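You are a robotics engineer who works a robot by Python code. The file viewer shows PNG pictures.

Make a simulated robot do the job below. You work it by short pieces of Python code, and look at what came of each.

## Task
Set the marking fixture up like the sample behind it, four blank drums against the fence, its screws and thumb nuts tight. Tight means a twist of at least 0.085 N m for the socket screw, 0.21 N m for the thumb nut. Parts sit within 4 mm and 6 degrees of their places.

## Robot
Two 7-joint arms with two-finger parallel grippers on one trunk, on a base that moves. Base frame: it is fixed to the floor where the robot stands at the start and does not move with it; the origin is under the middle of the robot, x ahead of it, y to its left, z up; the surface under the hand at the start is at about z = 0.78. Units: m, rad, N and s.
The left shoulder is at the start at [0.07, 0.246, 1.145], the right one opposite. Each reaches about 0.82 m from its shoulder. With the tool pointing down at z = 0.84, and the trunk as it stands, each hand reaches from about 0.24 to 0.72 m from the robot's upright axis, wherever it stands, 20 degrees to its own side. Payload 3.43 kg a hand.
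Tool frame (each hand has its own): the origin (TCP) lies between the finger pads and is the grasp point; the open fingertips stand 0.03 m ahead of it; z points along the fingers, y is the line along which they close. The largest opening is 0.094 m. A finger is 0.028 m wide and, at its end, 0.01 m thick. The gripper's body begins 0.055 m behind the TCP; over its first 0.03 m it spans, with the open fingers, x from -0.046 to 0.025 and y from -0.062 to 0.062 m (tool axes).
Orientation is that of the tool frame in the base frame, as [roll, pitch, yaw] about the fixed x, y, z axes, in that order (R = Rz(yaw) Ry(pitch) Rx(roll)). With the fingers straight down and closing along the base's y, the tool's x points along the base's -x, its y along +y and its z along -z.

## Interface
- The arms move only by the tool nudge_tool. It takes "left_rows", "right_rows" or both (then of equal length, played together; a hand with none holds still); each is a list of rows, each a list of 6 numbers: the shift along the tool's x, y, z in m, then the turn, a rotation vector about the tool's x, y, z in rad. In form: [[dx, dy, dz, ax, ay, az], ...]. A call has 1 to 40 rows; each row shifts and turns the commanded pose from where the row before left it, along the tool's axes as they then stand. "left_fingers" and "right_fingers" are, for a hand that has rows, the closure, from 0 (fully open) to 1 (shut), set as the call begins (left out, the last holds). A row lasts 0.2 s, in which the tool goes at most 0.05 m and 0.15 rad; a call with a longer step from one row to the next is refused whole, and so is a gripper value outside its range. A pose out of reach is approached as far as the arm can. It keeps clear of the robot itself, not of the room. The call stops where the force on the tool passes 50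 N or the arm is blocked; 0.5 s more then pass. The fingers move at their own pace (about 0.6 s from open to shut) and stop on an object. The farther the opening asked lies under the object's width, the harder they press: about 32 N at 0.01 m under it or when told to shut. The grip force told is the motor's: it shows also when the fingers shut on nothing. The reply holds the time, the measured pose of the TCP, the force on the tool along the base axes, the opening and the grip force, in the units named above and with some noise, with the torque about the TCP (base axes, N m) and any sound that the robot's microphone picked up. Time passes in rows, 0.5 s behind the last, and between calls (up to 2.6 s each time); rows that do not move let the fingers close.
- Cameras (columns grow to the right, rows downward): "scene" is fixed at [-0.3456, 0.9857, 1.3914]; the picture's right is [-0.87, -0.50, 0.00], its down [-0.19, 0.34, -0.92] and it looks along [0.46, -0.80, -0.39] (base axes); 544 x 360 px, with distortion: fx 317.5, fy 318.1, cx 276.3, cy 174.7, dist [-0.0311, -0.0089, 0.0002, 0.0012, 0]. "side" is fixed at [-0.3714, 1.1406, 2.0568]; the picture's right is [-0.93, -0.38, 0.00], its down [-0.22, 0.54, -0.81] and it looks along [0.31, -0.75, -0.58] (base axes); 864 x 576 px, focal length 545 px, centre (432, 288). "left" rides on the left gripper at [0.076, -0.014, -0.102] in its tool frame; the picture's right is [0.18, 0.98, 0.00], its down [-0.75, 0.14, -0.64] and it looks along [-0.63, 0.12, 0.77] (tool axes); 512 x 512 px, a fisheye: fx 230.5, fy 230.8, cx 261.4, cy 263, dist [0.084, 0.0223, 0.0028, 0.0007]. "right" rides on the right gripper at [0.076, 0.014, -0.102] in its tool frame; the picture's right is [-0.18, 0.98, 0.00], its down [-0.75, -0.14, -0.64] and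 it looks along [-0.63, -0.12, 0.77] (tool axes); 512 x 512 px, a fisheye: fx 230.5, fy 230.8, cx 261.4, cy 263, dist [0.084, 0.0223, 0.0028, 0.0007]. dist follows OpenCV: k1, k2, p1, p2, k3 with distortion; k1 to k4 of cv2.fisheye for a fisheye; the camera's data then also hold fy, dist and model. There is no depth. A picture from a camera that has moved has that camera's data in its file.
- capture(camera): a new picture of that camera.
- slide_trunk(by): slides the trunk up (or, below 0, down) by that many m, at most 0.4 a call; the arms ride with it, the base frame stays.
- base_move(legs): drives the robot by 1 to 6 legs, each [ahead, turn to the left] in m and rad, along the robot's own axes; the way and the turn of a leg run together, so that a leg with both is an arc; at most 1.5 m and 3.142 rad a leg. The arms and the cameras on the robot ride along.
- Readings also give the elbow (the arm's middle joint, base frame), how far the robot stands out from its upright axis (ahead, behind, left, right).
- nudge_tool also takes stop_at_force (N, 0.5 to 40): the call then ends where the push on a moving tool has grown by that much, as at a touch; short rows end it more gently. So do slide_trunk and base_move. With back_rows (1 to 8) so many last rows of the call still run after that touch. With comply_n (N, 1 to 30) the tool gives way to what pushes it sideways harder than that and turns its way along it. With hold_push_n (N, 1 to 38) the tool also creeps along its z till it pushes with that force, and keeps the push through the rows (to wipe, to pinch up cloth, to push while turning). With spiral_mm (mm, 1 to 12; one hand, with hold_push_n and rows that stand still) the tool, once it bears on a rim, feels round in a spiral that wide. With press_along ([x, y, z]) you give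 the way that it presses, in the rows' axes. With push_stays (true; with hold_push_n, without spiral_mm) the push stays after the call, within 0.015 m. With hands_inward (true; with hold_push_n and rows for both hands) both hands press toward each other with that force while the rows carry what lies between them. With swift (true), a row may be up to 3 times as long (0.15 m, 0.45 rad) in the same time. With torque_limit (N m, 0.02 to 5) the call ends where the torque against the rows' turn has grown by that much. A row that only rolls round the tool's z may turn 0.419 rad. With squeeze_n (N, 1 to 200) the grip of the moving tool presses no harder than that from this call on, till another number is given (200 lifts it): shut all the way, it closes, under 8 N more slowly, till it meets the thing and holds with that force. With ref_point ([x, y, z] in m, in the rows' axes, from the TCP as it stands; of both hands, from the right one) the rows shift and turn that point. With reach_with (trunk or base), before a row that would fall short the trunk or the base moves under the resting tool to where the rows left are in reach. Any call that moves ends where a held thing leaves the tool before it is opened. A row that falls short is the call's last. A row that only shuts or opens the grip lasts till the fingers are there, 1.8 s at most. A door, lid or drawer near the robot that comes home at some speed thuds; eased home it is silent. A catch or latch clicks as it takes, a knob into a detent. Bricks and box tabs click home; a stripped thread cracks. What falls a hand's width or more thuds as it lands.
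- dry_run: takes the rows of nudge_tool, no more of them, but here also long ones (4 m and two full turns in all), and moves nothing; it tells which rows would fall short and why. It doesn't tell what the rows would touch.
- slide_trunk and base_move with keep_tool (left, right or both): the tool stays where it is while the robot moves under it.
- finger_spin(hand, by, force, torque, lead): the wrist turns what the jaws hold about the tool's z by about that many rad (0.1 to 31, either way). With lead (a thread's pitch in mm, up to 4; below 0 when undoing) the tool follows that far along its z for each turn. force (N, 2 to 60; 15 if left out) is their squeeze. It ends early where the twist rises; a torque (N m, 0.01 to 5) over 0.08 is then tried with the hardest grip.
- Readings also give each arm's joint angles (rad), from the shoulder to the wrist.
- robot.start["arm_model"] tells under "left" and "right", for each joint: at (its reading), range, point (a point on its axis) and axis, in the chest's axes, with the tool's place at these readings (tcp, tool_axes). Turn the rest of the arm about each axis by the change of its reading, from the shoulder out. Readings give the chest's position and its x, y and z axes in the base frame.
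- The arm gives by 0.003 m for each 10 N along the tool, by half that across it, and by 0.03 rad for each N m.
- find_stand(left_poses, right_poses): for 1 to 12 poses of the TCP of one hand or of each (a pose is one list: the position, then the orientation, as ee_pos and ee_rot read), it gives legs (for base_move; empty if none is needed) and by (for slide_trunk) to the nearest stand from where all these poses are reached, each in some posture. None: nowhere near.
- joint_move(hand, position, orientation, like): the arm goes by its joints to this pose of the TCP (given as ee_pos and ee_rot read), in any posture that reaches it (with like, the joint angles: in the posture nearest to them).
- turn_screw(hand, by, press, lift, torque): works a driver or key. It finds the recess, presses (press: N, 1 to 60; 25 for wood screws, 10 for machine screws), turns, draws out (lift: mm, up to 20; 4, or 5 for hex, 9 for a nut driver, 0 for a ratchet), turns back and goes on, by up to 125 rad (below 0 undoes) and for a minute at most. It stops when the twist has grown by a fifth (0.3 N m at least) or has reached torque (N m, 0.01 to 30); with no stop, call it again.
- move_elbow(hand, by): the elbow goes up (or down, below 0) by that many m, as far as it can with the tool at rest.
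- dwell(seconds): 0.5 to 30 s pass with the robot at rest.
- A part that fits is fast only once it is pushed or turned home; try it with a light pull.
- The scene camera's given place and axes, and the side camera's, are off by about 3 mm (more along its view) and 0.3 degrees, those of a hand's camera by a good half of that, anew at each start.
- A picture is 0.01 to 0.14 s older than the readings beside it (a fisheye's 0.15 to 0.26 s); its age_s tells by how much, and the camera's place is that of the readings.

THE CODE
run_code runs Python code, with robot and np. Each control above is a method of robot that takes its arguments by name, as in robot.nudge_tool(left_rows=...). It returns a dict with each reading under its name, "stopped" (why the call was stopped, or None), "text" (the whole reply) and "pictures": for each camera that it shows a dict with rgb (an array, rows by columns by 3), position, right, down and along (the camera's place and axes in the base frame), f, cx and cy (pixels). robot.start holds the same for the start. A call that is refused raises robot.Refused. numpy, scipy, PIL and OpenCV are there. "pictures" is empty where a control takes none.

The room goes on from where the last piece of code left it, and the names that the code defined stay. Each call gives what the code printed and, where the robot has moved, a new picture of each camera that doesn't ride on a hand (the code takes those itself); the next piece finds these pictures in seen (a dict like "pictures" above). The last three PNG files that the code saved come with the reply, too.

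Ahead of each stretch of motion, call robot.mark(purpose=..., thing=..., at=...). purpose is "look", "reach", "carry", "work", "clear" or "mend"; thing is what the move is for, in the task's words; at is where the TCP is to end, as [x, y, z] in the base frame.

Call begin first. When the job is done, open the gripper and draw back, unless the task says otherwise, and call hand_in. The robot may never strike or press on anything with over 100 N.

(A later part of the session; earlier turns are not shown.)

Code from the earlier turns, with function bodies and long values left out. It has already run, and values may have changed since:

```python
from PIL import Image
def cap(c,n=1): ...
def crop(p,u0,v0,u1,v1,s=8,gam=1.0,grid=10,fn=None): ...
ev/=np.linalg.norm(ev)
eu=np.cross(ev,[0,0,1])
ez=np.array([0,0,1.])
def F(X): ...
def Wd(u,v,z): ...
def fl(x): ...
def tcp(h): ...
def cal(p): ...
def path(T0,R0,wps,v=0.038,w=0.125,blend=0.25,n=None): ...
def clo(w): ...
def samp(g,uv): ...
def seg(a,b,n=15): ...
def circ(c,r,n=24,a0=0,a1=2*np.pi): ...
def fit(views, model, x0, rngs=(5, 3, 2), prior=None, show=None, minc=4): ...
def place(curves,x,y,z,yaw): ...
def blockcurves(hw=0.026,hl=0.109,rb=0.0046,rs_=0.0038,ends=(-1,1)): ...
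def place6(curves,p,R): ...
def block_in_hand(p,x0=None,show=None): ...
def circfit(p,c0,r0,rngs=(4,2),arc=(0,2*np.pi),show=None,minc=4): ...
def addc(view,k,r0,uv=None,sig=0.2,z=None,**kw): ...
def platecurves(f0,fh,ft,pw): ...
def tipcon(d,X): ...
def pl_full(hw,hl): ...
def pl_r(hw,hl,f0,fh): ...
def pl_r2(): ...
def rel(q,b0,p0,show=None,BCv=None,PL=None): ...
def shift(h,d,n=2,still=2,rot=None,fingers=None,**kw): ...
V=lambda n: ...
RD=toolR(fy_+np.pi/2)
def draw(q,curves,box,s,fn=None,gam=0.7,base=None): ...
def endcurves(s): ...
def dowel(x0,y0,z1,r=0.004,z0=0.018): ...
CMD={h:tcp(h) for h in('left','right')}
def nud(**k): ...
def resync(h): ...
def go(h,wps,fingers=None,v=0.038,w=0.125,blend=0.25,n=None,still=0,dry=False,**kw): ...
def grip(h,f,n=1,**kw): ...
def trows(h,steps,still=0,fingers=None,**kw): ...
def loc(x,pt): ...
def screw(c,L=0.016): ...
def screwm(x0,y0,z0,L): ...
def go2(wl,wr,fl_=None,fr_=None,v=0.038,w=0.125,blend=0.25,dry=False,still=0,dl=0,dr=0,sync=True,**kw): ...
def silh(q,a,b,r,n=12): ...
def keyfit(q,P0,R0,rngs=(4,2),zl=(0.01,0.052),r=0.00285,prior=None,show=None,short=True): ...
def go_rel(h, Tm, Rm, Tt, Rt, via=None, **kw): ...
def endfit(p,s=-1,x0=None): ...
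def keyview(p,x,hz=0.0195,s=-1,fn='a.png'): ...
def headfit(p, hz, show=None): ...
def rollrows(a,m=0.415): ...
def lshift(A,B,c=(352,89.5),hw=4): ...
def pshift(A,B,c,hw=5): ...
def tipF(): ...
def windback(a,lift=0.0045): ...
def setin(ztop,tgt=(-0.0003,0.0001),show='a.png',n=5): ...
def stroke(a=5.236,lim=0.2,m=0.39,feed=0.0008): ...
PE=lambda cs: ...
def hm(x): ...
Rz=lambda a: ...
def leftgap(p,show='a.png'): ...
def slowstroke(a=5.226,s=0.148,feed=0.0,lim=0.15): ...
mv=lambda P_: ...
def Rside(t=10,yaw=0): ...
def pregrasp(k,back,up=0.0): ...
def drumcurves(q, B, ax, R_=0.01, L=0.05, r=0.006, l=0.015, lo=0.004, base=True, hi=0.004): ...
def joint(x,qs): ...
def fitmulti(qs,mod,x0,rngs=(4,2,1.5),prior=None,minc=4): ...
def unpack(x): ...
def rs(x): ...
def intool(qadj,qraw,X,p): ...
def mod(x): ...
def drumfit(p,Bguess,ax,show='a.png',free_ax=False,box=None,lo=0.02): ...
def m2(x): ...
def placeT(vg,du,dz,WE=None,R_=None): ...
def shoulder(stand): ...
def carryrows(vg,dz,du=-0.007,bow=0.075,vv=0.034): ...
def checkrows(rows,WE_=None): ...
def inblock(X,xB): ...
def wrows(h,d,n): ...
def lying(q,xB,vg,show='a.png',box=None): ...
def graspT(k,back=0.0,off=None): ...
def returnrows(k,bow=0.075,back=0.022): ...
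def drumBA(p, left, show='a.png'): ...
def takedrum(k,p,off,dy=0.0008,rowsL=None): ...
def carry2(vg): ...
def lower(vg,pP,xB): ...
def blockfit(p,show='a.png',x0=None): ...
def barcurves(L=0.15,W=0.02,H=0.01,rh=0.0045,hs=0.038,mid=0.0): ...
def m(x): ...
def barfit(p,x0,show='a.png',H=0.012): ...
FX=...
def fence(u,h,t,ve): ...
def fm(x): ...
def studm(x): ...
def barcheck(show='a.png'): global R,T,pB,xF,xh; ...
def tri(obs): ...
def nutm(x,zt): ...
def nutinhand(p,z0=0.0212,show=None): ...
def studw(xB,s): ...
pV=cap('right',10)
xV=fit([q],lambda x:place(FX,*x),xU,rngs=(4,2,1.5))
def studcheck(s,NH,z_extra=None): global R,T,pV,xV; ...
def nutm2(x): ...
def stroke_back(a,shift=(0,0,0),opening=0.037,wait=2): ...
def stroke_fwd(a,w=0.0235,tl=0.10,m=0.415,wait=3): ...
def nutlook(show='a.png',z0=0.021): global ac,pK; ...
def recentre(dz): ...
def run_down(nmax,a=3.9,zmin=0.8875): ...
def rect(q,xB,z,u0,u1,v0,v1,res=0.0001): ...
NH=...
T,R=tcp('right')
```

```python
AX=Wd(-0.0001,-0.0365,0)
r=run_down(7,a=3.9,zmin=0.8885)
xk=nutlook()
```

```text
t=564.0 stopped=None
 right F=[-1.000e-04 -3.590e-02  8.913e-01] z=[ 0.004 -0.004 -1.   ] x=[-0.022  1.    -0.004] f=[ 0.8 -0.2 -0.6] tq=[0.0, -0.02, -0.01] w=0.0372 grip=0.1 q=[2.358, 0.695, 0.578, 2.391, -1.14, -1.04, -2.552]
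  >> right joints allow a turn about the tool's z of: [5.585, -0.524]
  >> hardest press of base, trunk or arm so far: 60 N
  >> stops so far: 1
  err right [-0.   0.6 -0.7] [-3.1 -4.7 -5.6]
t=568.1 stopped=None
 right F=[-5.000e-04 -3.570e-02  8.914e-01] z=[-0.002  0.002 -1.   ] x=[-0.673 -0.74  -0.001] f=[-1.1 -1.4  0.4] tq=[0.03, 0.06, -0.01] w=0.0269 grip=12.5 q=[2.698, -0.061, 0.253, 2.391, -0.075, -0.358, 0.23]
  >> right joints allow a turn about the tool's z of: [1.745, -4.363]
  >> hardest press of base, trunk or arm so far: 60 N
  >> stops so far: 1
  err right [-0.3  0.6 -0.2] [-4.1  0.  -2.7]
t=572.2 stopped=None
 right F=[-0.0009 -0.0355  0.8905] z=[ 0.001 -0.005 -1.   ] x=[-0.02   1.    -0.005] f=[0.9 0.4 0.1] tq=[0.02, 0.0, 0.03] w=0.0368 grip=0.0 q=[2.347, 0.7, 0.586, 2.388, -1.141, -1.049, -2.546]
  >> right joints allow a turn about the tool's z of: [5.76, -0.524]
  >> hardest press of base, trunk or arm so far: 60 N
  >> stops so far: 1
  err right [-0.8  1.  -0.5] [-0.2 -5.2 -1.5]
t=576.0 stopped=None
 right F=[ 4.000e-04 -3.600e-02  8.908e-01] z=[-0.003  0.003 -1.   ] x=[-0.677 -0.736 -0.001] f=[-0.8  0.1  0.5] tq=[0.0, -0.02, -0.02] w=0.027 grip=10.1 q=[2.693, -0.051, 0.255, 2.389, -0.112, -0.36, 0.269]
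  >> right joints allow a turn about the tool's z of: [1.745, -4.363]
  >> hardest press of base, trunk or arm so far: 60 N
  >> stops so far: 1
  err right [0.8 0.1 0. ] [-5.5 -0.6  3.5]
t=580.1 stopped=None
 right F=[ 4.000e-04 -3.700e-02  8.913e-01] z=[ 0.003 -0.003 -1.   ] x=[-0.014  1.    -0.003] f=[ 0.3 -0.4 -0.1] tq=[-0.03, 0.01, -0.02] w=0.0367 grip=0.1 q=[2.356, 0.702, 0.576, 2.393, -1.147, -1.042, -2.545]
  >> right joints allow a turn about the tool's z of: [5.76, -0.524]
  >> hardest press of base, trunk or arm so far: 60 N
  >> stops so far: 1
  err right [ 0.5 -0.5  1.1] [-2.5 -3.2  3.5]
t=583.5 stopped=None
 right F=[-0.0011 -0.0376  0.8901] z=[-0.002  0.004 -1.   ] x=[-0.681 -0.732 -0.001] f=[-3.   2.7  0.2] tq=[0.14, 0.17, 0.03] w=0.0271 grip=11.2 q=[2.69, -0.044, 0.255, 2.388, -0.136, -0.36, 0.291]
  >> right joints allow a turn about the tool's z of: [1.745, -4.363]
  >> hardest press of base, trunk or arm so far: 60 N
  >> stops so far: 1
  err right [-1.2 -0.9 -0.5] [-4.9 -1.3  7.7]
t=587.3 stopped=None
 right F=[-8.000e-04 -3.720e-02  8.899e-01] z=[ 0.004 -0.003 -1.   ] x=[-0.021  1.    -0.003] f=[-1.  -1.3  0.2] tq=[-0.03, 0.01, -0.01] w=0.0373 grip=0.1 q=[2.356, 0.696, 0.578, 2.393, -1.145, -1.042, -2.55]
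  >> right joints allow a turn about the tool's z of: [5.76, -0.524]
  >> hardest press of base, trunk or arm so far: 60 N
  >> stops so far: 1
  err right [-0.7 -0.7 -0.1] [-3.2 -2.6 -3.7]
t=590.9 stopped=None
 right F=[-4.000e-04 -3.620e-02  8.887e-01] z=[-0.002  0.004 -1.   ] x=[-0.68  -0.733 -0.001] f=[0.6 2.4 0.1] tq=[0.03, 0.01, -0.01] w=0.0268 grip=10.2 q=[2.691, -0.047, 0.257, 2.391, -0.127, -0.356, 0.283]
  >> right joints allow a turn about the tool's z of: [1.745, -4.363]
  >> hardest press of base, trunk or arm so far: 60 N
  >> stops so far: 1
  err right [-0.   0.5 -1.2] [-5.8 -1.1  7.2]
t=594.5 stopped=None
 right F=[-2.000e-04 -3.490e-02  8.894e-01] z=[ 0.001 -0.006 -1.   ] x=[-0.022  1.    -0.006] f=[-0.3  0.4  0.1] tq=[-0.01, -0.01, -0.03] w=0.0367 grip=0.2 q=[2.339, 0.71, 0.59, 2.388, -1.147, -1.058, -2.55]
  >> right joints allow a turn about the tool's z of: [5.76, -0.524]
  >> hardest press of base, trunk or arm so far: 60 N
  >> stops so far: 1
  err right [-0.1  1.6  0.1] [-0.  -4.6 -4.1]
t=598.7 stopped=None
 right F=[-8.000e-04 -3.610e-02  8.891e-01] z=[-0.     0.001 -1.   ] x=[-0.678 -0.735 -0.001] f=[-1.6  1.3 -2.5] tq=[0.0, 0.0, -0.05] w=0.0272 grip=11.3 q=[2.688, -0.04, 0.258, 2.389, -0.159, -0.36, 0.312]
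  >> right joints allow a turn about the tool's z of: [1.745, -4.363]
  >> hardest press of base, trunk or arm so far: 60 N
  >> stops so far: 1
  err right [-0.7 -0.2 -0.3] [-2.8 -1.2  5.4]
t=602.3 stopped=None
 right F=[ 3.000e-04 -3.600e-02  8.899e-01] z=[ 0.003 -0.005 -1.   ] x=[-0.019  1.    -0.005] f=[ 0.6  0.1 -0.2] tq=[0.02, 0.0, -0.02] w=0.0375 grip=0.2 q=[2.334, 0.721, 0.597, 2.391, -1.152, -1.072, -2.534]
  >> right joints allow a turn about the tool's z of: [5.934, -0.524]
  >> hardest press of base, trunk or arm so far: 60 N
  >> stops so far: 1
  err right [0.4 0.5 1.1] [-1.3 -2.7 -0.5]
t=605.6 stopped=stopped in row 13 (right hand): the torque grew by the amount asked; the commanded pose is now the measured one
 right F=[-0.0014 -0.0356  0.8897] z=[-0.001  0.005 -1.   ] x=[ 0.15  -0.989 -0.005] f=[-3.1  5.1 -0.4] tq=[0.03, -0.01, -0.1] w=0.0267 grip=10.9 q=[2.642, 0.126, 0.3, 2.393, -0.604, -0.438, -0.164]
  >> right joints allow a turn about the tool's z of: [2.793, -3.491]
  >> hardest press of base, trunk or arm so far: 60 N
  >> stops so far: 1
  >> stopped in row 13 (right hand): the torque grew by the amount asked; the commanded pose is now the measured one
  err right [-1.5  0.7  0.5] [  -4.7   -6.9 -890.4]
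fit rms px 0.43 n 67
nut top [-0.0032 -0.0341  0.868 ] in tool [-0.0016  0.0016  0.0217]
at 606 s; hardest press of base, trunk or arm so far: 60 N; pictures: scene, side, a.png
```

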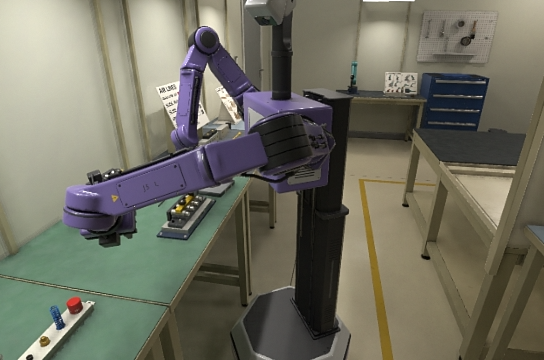

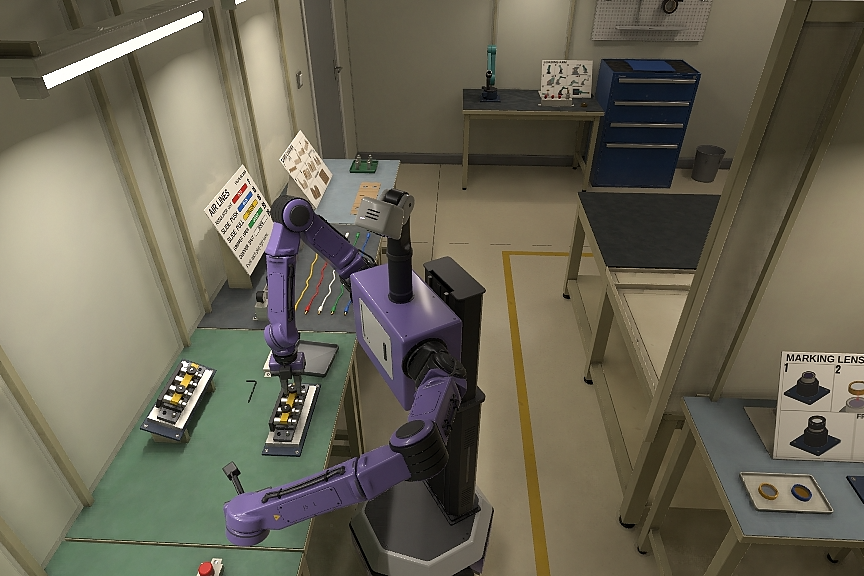

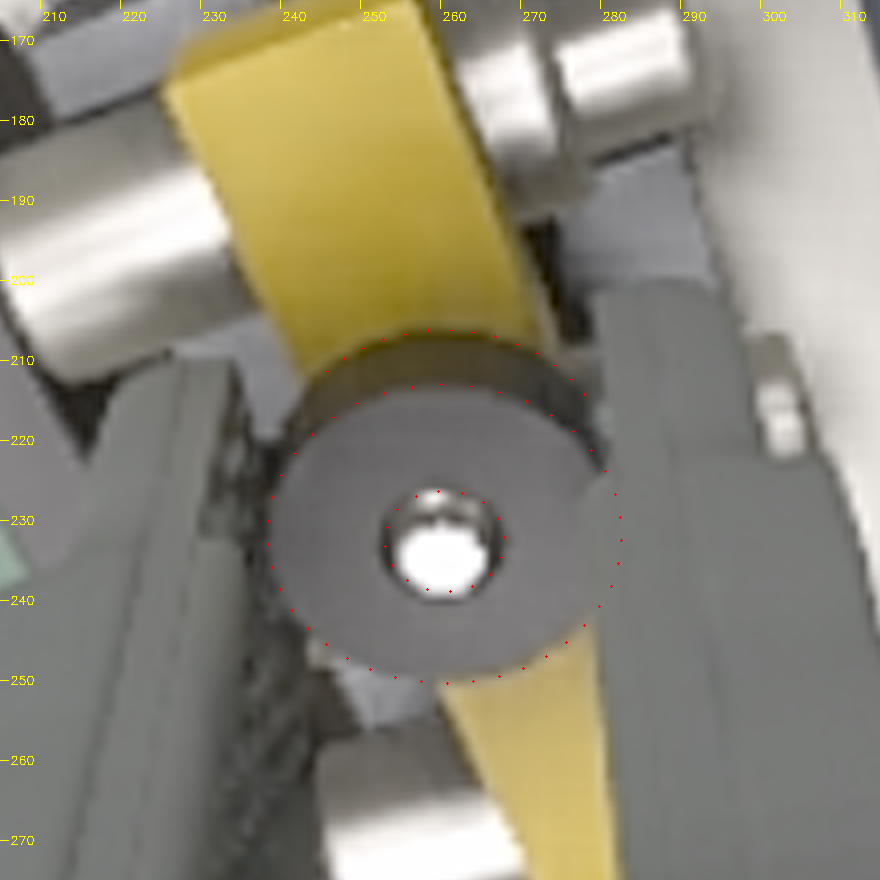

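```python
r=stroke_back(1.7,recentre(0.0003))
r=nud(right_rows=[[0.]*6]*3+[[0,0,0,0,0,0.14]]*10+[[0,0,0,0,0,0.08]]*6+[[0,0,0,0,0,0.05]]*6+[[0.]*6]*2,right_fingers=clo(0.014),torque_limit=0.55)
print(r['right_torque'])
xk=nutlook()
```

```text
t=608.4 stopped=None
 right F=[ 0.0014 -0.0382  0.8876] z=[-0.001  0.001 -1.   ] x=[ 0.951  0.309 -0.   ] f=[-0.2 -0.3  0. ] tq=[-0.01, 0.01, 0.02] w=0.0367 grip=0.0 q=[2.482, 0.52, 0.449, 2.389, -1.059, -0.819, -1.407]
  >> right joints allow a turn about the tool's z of: [4.538, -1.745]
  >> hardest press of base, trunk or arm so far: 60 N
  >> stops so far: 1
  err right [ 1.5 -1.7 -1.8] [ -4.3  -0.9 -34. ]
t=615.0 stopped=None
 right F=[-0.0011 -0.0384  0.8887] z=[-0.006  0.002 -1.   ] x=[-0.278 -0.961 -0.   ] f=[-6.2 -0.2 -0.1] tq=[0.01, 0.1, 0.35] w=0.0262 grip=32.1 q=[2.66, 0.049, 0.272, 2.391, -0.408, -0.387, 0.072]
  >> right joints allow a turn about the tool's z of: [2.443, -4.014]
  >> hardest press of base, trunk or arm so far: 60 N
  >> stops so far: 1
  err right [-1.6 -1.2  0. ] [ -4.1   3.9 -40.7]
[0.01, 0.1, 0.35]
fit rms px 0.51 n 57
nut top [-0.0016 -0.0349  0.8589] in tool [-0.0032  0.0013  0.0299]
at 615 s; hardest press of base, trunk or arm so far: 60 N; pictures: scene, side, a.png
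```

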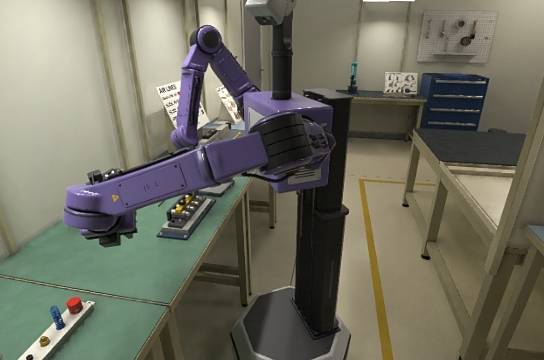

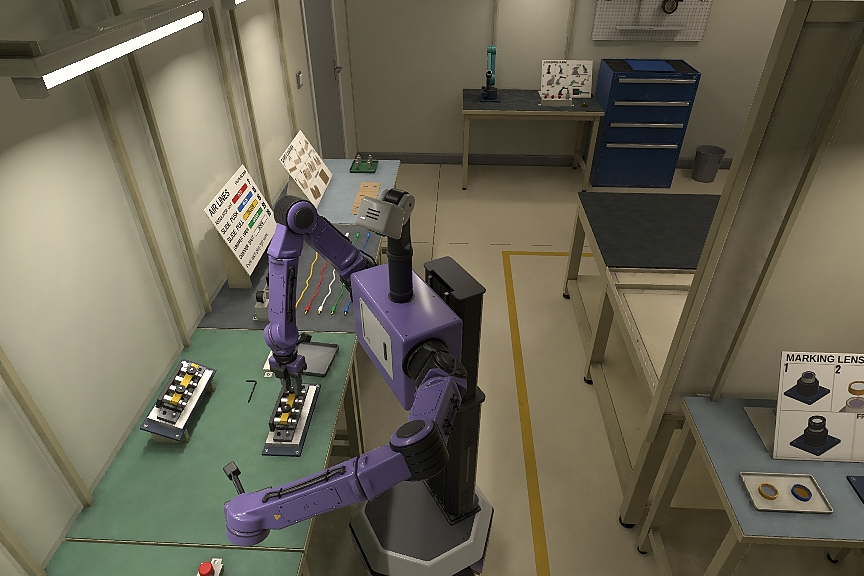

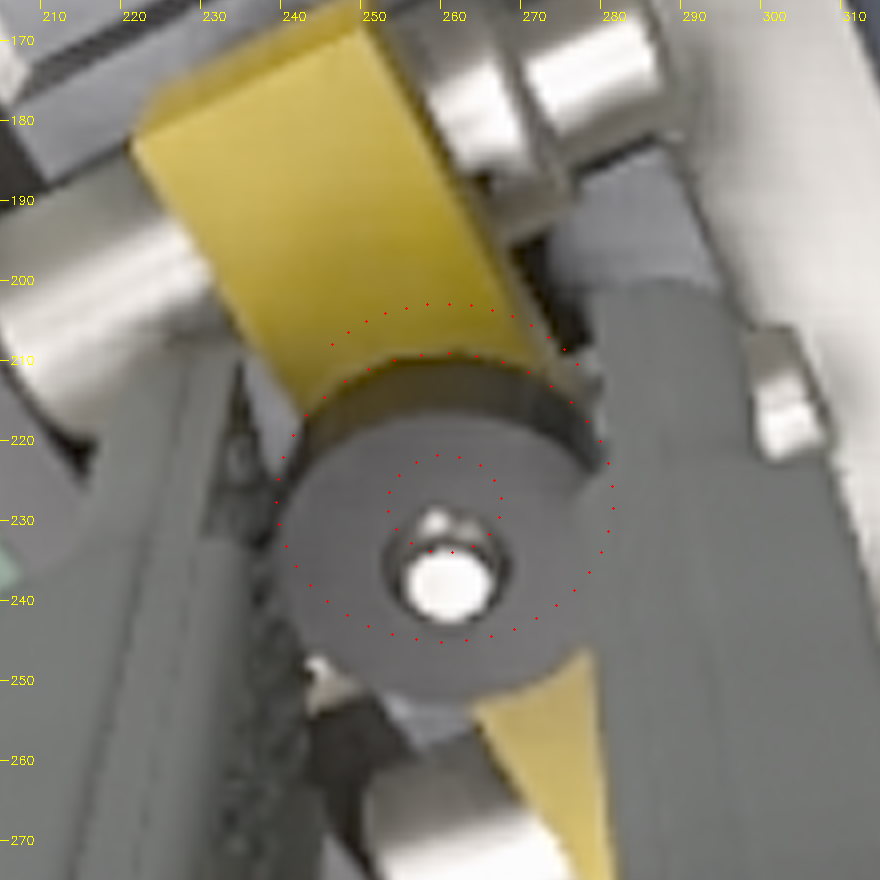

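```python
T0=CMD['right'][0].copy(); R0=CMD['right'][1]
E=Wd(0.035,-0.02,1.0)
rows=[[0.]*6]*2+path(T0,R0,[(T0+0.04*ez,R0),(E,RD)],v=0.034,blend=0.4)+[[0.]*6]*2
d=robot.dry_run(right_rows=rows)['text']; print(d)
if 'every row' in d:
    robot.mark(purpose='clear',thing='marking fixture',at=[float(a) for a in E])
    r=nud(right_rows=rows,right_fingers=clo(0.062))
    pE=cap('right',10); pS=cap('side',10); pL=cap('left',8)
    Image.fromarray(np.clip(pE['rgb'],0,255).astype(np.uint8)).resize((1024,1024),Image.BICUBIC).save('a.png')
    crop(pS,135,330,345,465,7,0.8,20,'b.png')
    crop(pL,270,0,420,150,7,0.8,20,'c.png')
```

```text
every row is in reach
t=618.0 stopped=None
 right F=[ 0.0362 -0.021   0.9994] z=[-0.001 -0.    -1.   ] x=[ 0.024 -1.     0.   ] f=[0.  0.  0.5] tq=[-0.02, -0.02, 0.0] w=0.0624 grip=0.1 q=[2.885, 0.312, 0.347, 2.265, -0.283, -0.934, -0.124]
  >> right joints allow a turn about the tool's z of: [3.491, -3.665]
  >> hardest press of base, trunk or arm so far: 60 N
  >> stops so far: 1
  err right [ 1.2 -1.  -0.6] [ -1.5   0.1 -22.9]
at 618 s; hardest press of base, trunk or arm so far: 60 N; pictures: scene, side, a.png, b.png, c.png
```

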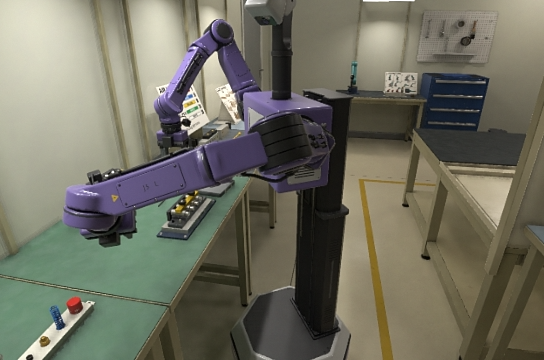

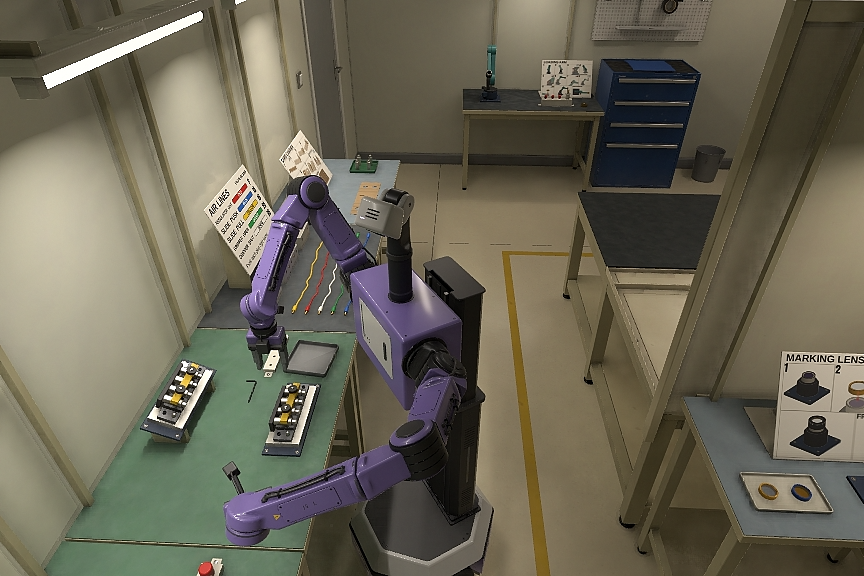

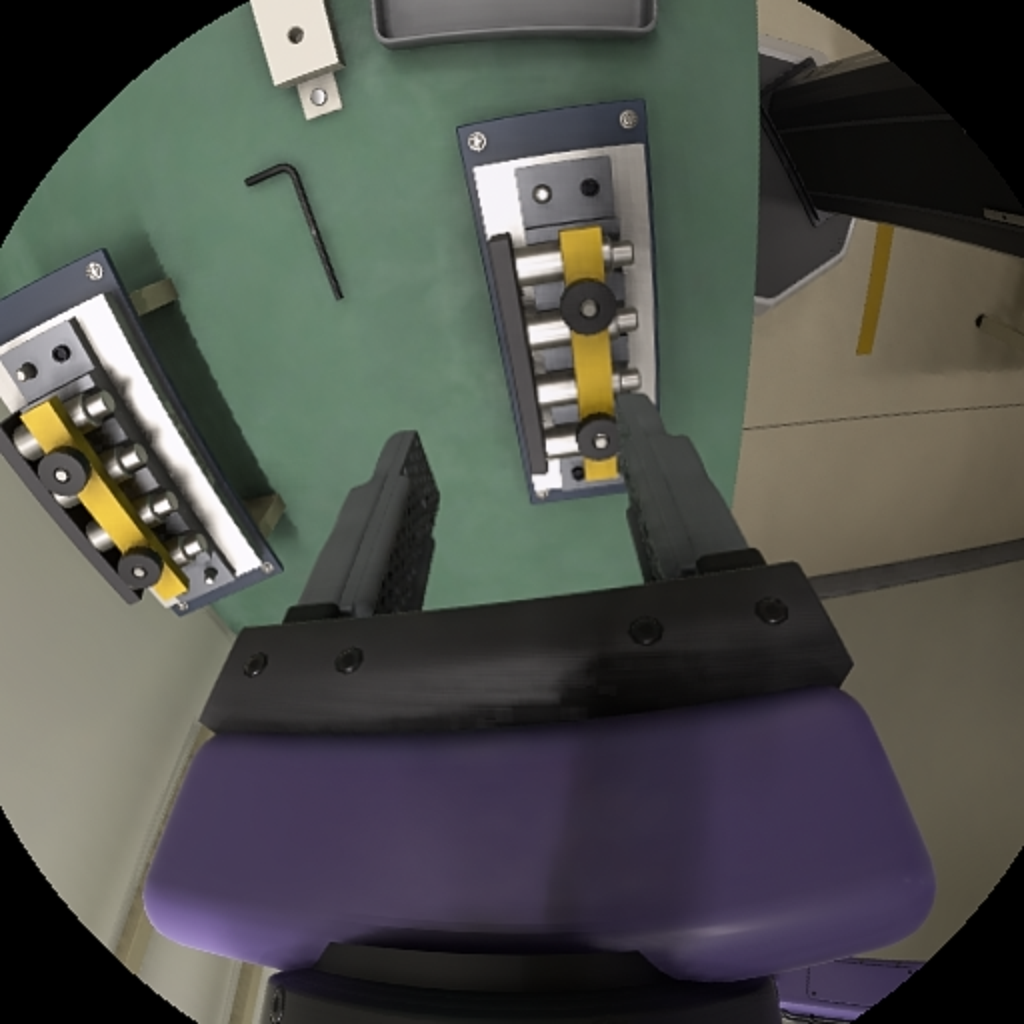

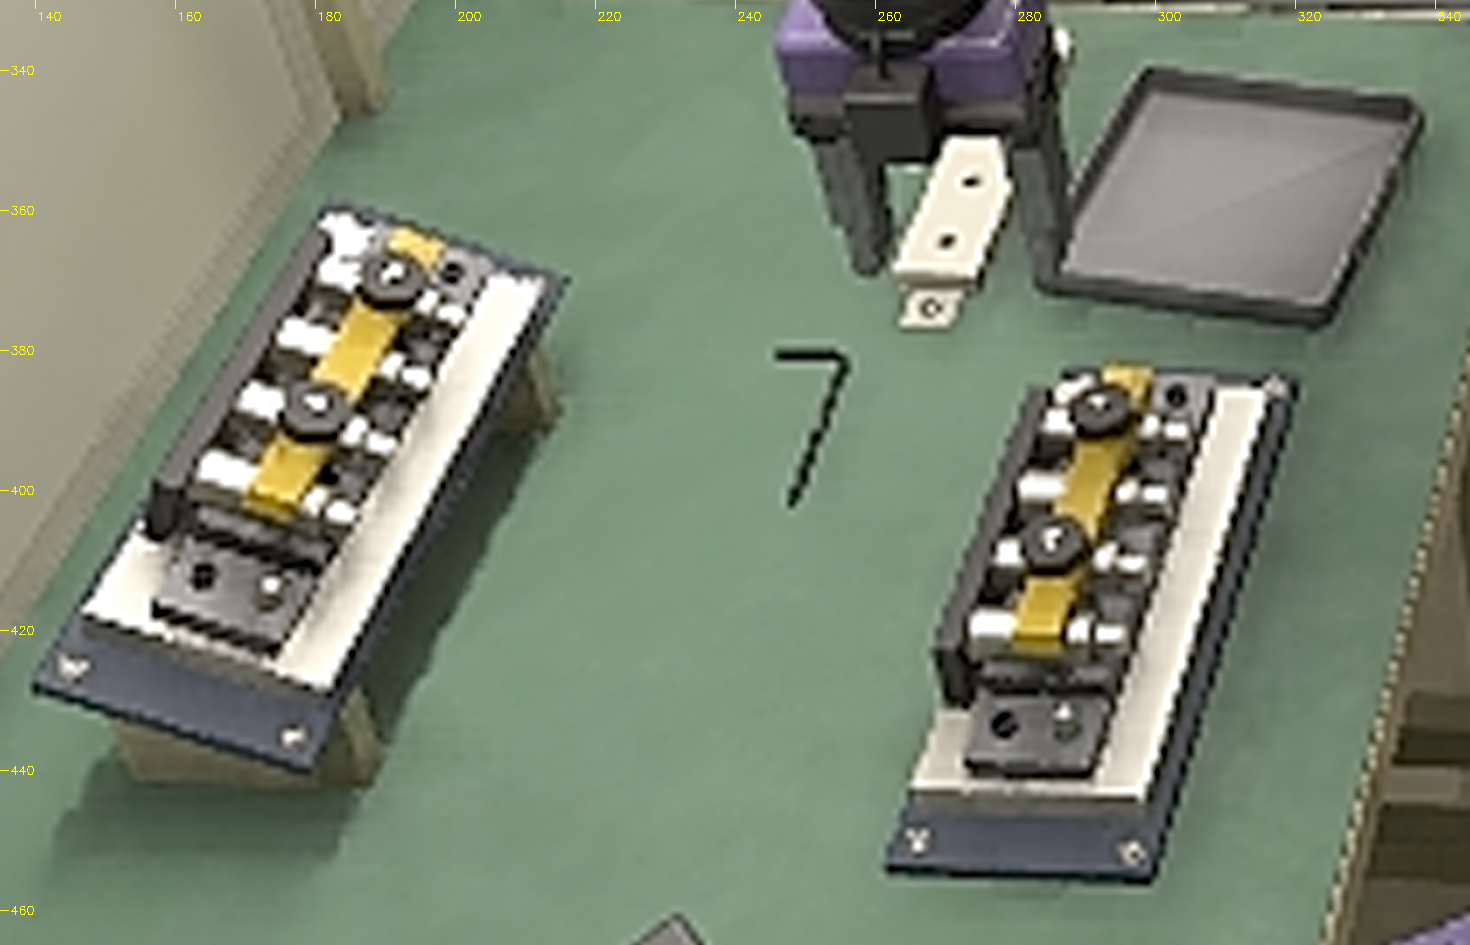

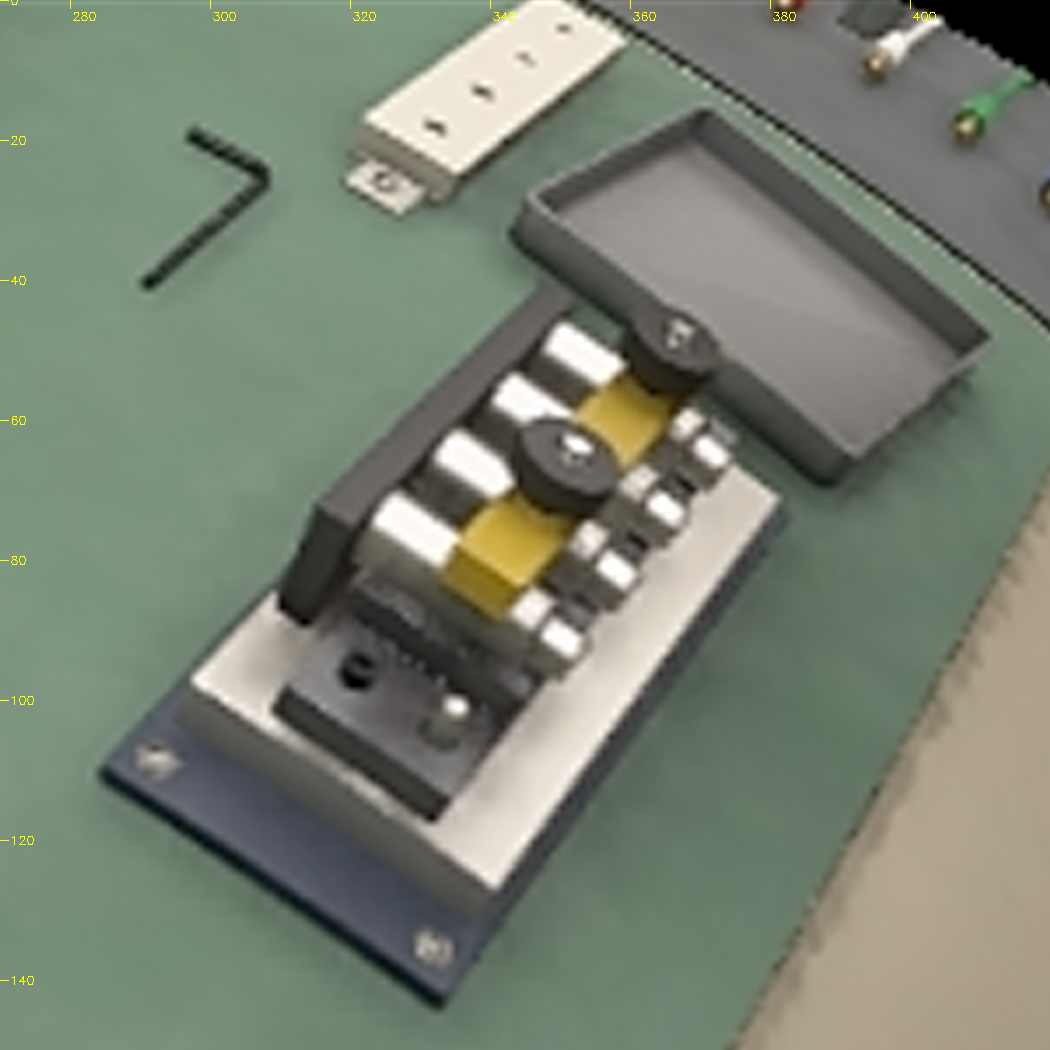

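```python
qE=cal(pE); xE=fit([qE],lambda x:place(FX,*x),xV,rngs=(4,2,1.5)); print(F(xE[:3]).round(4),F(qE['position']).round(3))
a=rect(qE,xE,0.0365,-0.045,0.052,-0.12,0.12,res=0.00016); Image.fromarray(a).save('a.png')
```

```text
fit rms px 0.29 n 120
[-5.000e-04  6.000e-04  8.047e-01] [ 0.021 -0.096  1.1  ]
at 618 s; hardest press of base, trunk or arm so far: 60 N; pictures: a.png
```

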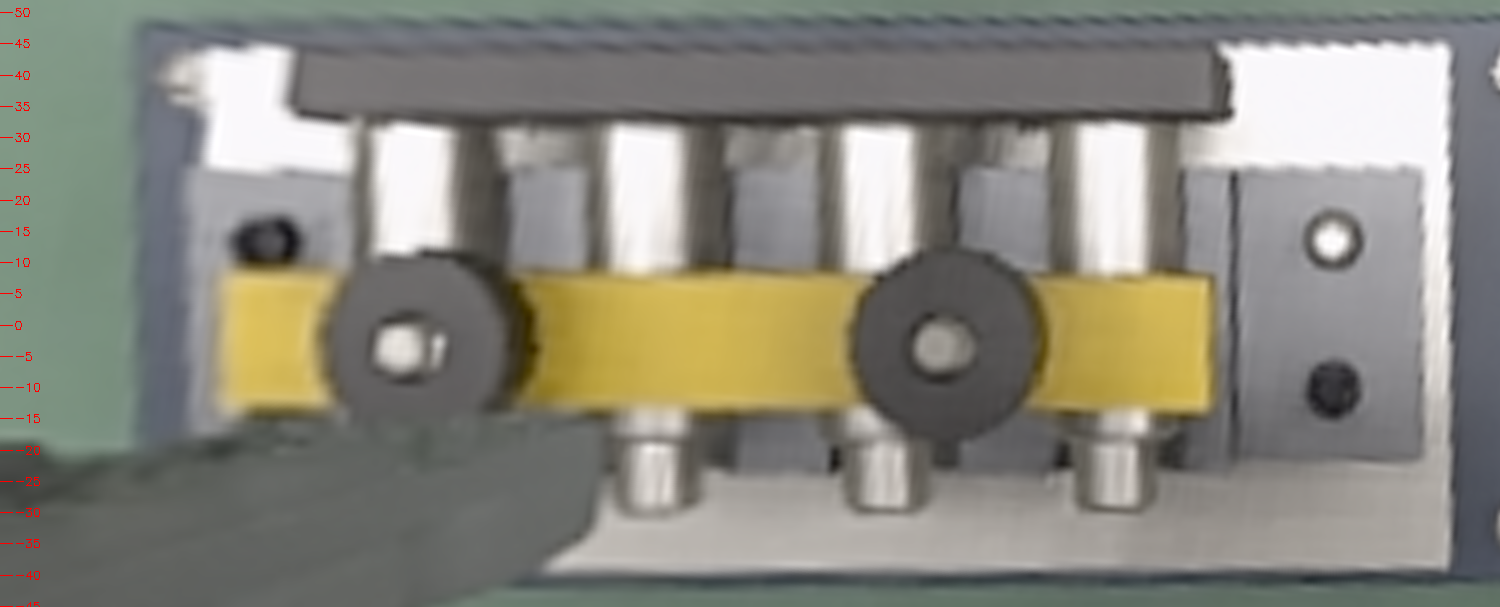

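Request:
hand_in()

```text
Handed in.
```

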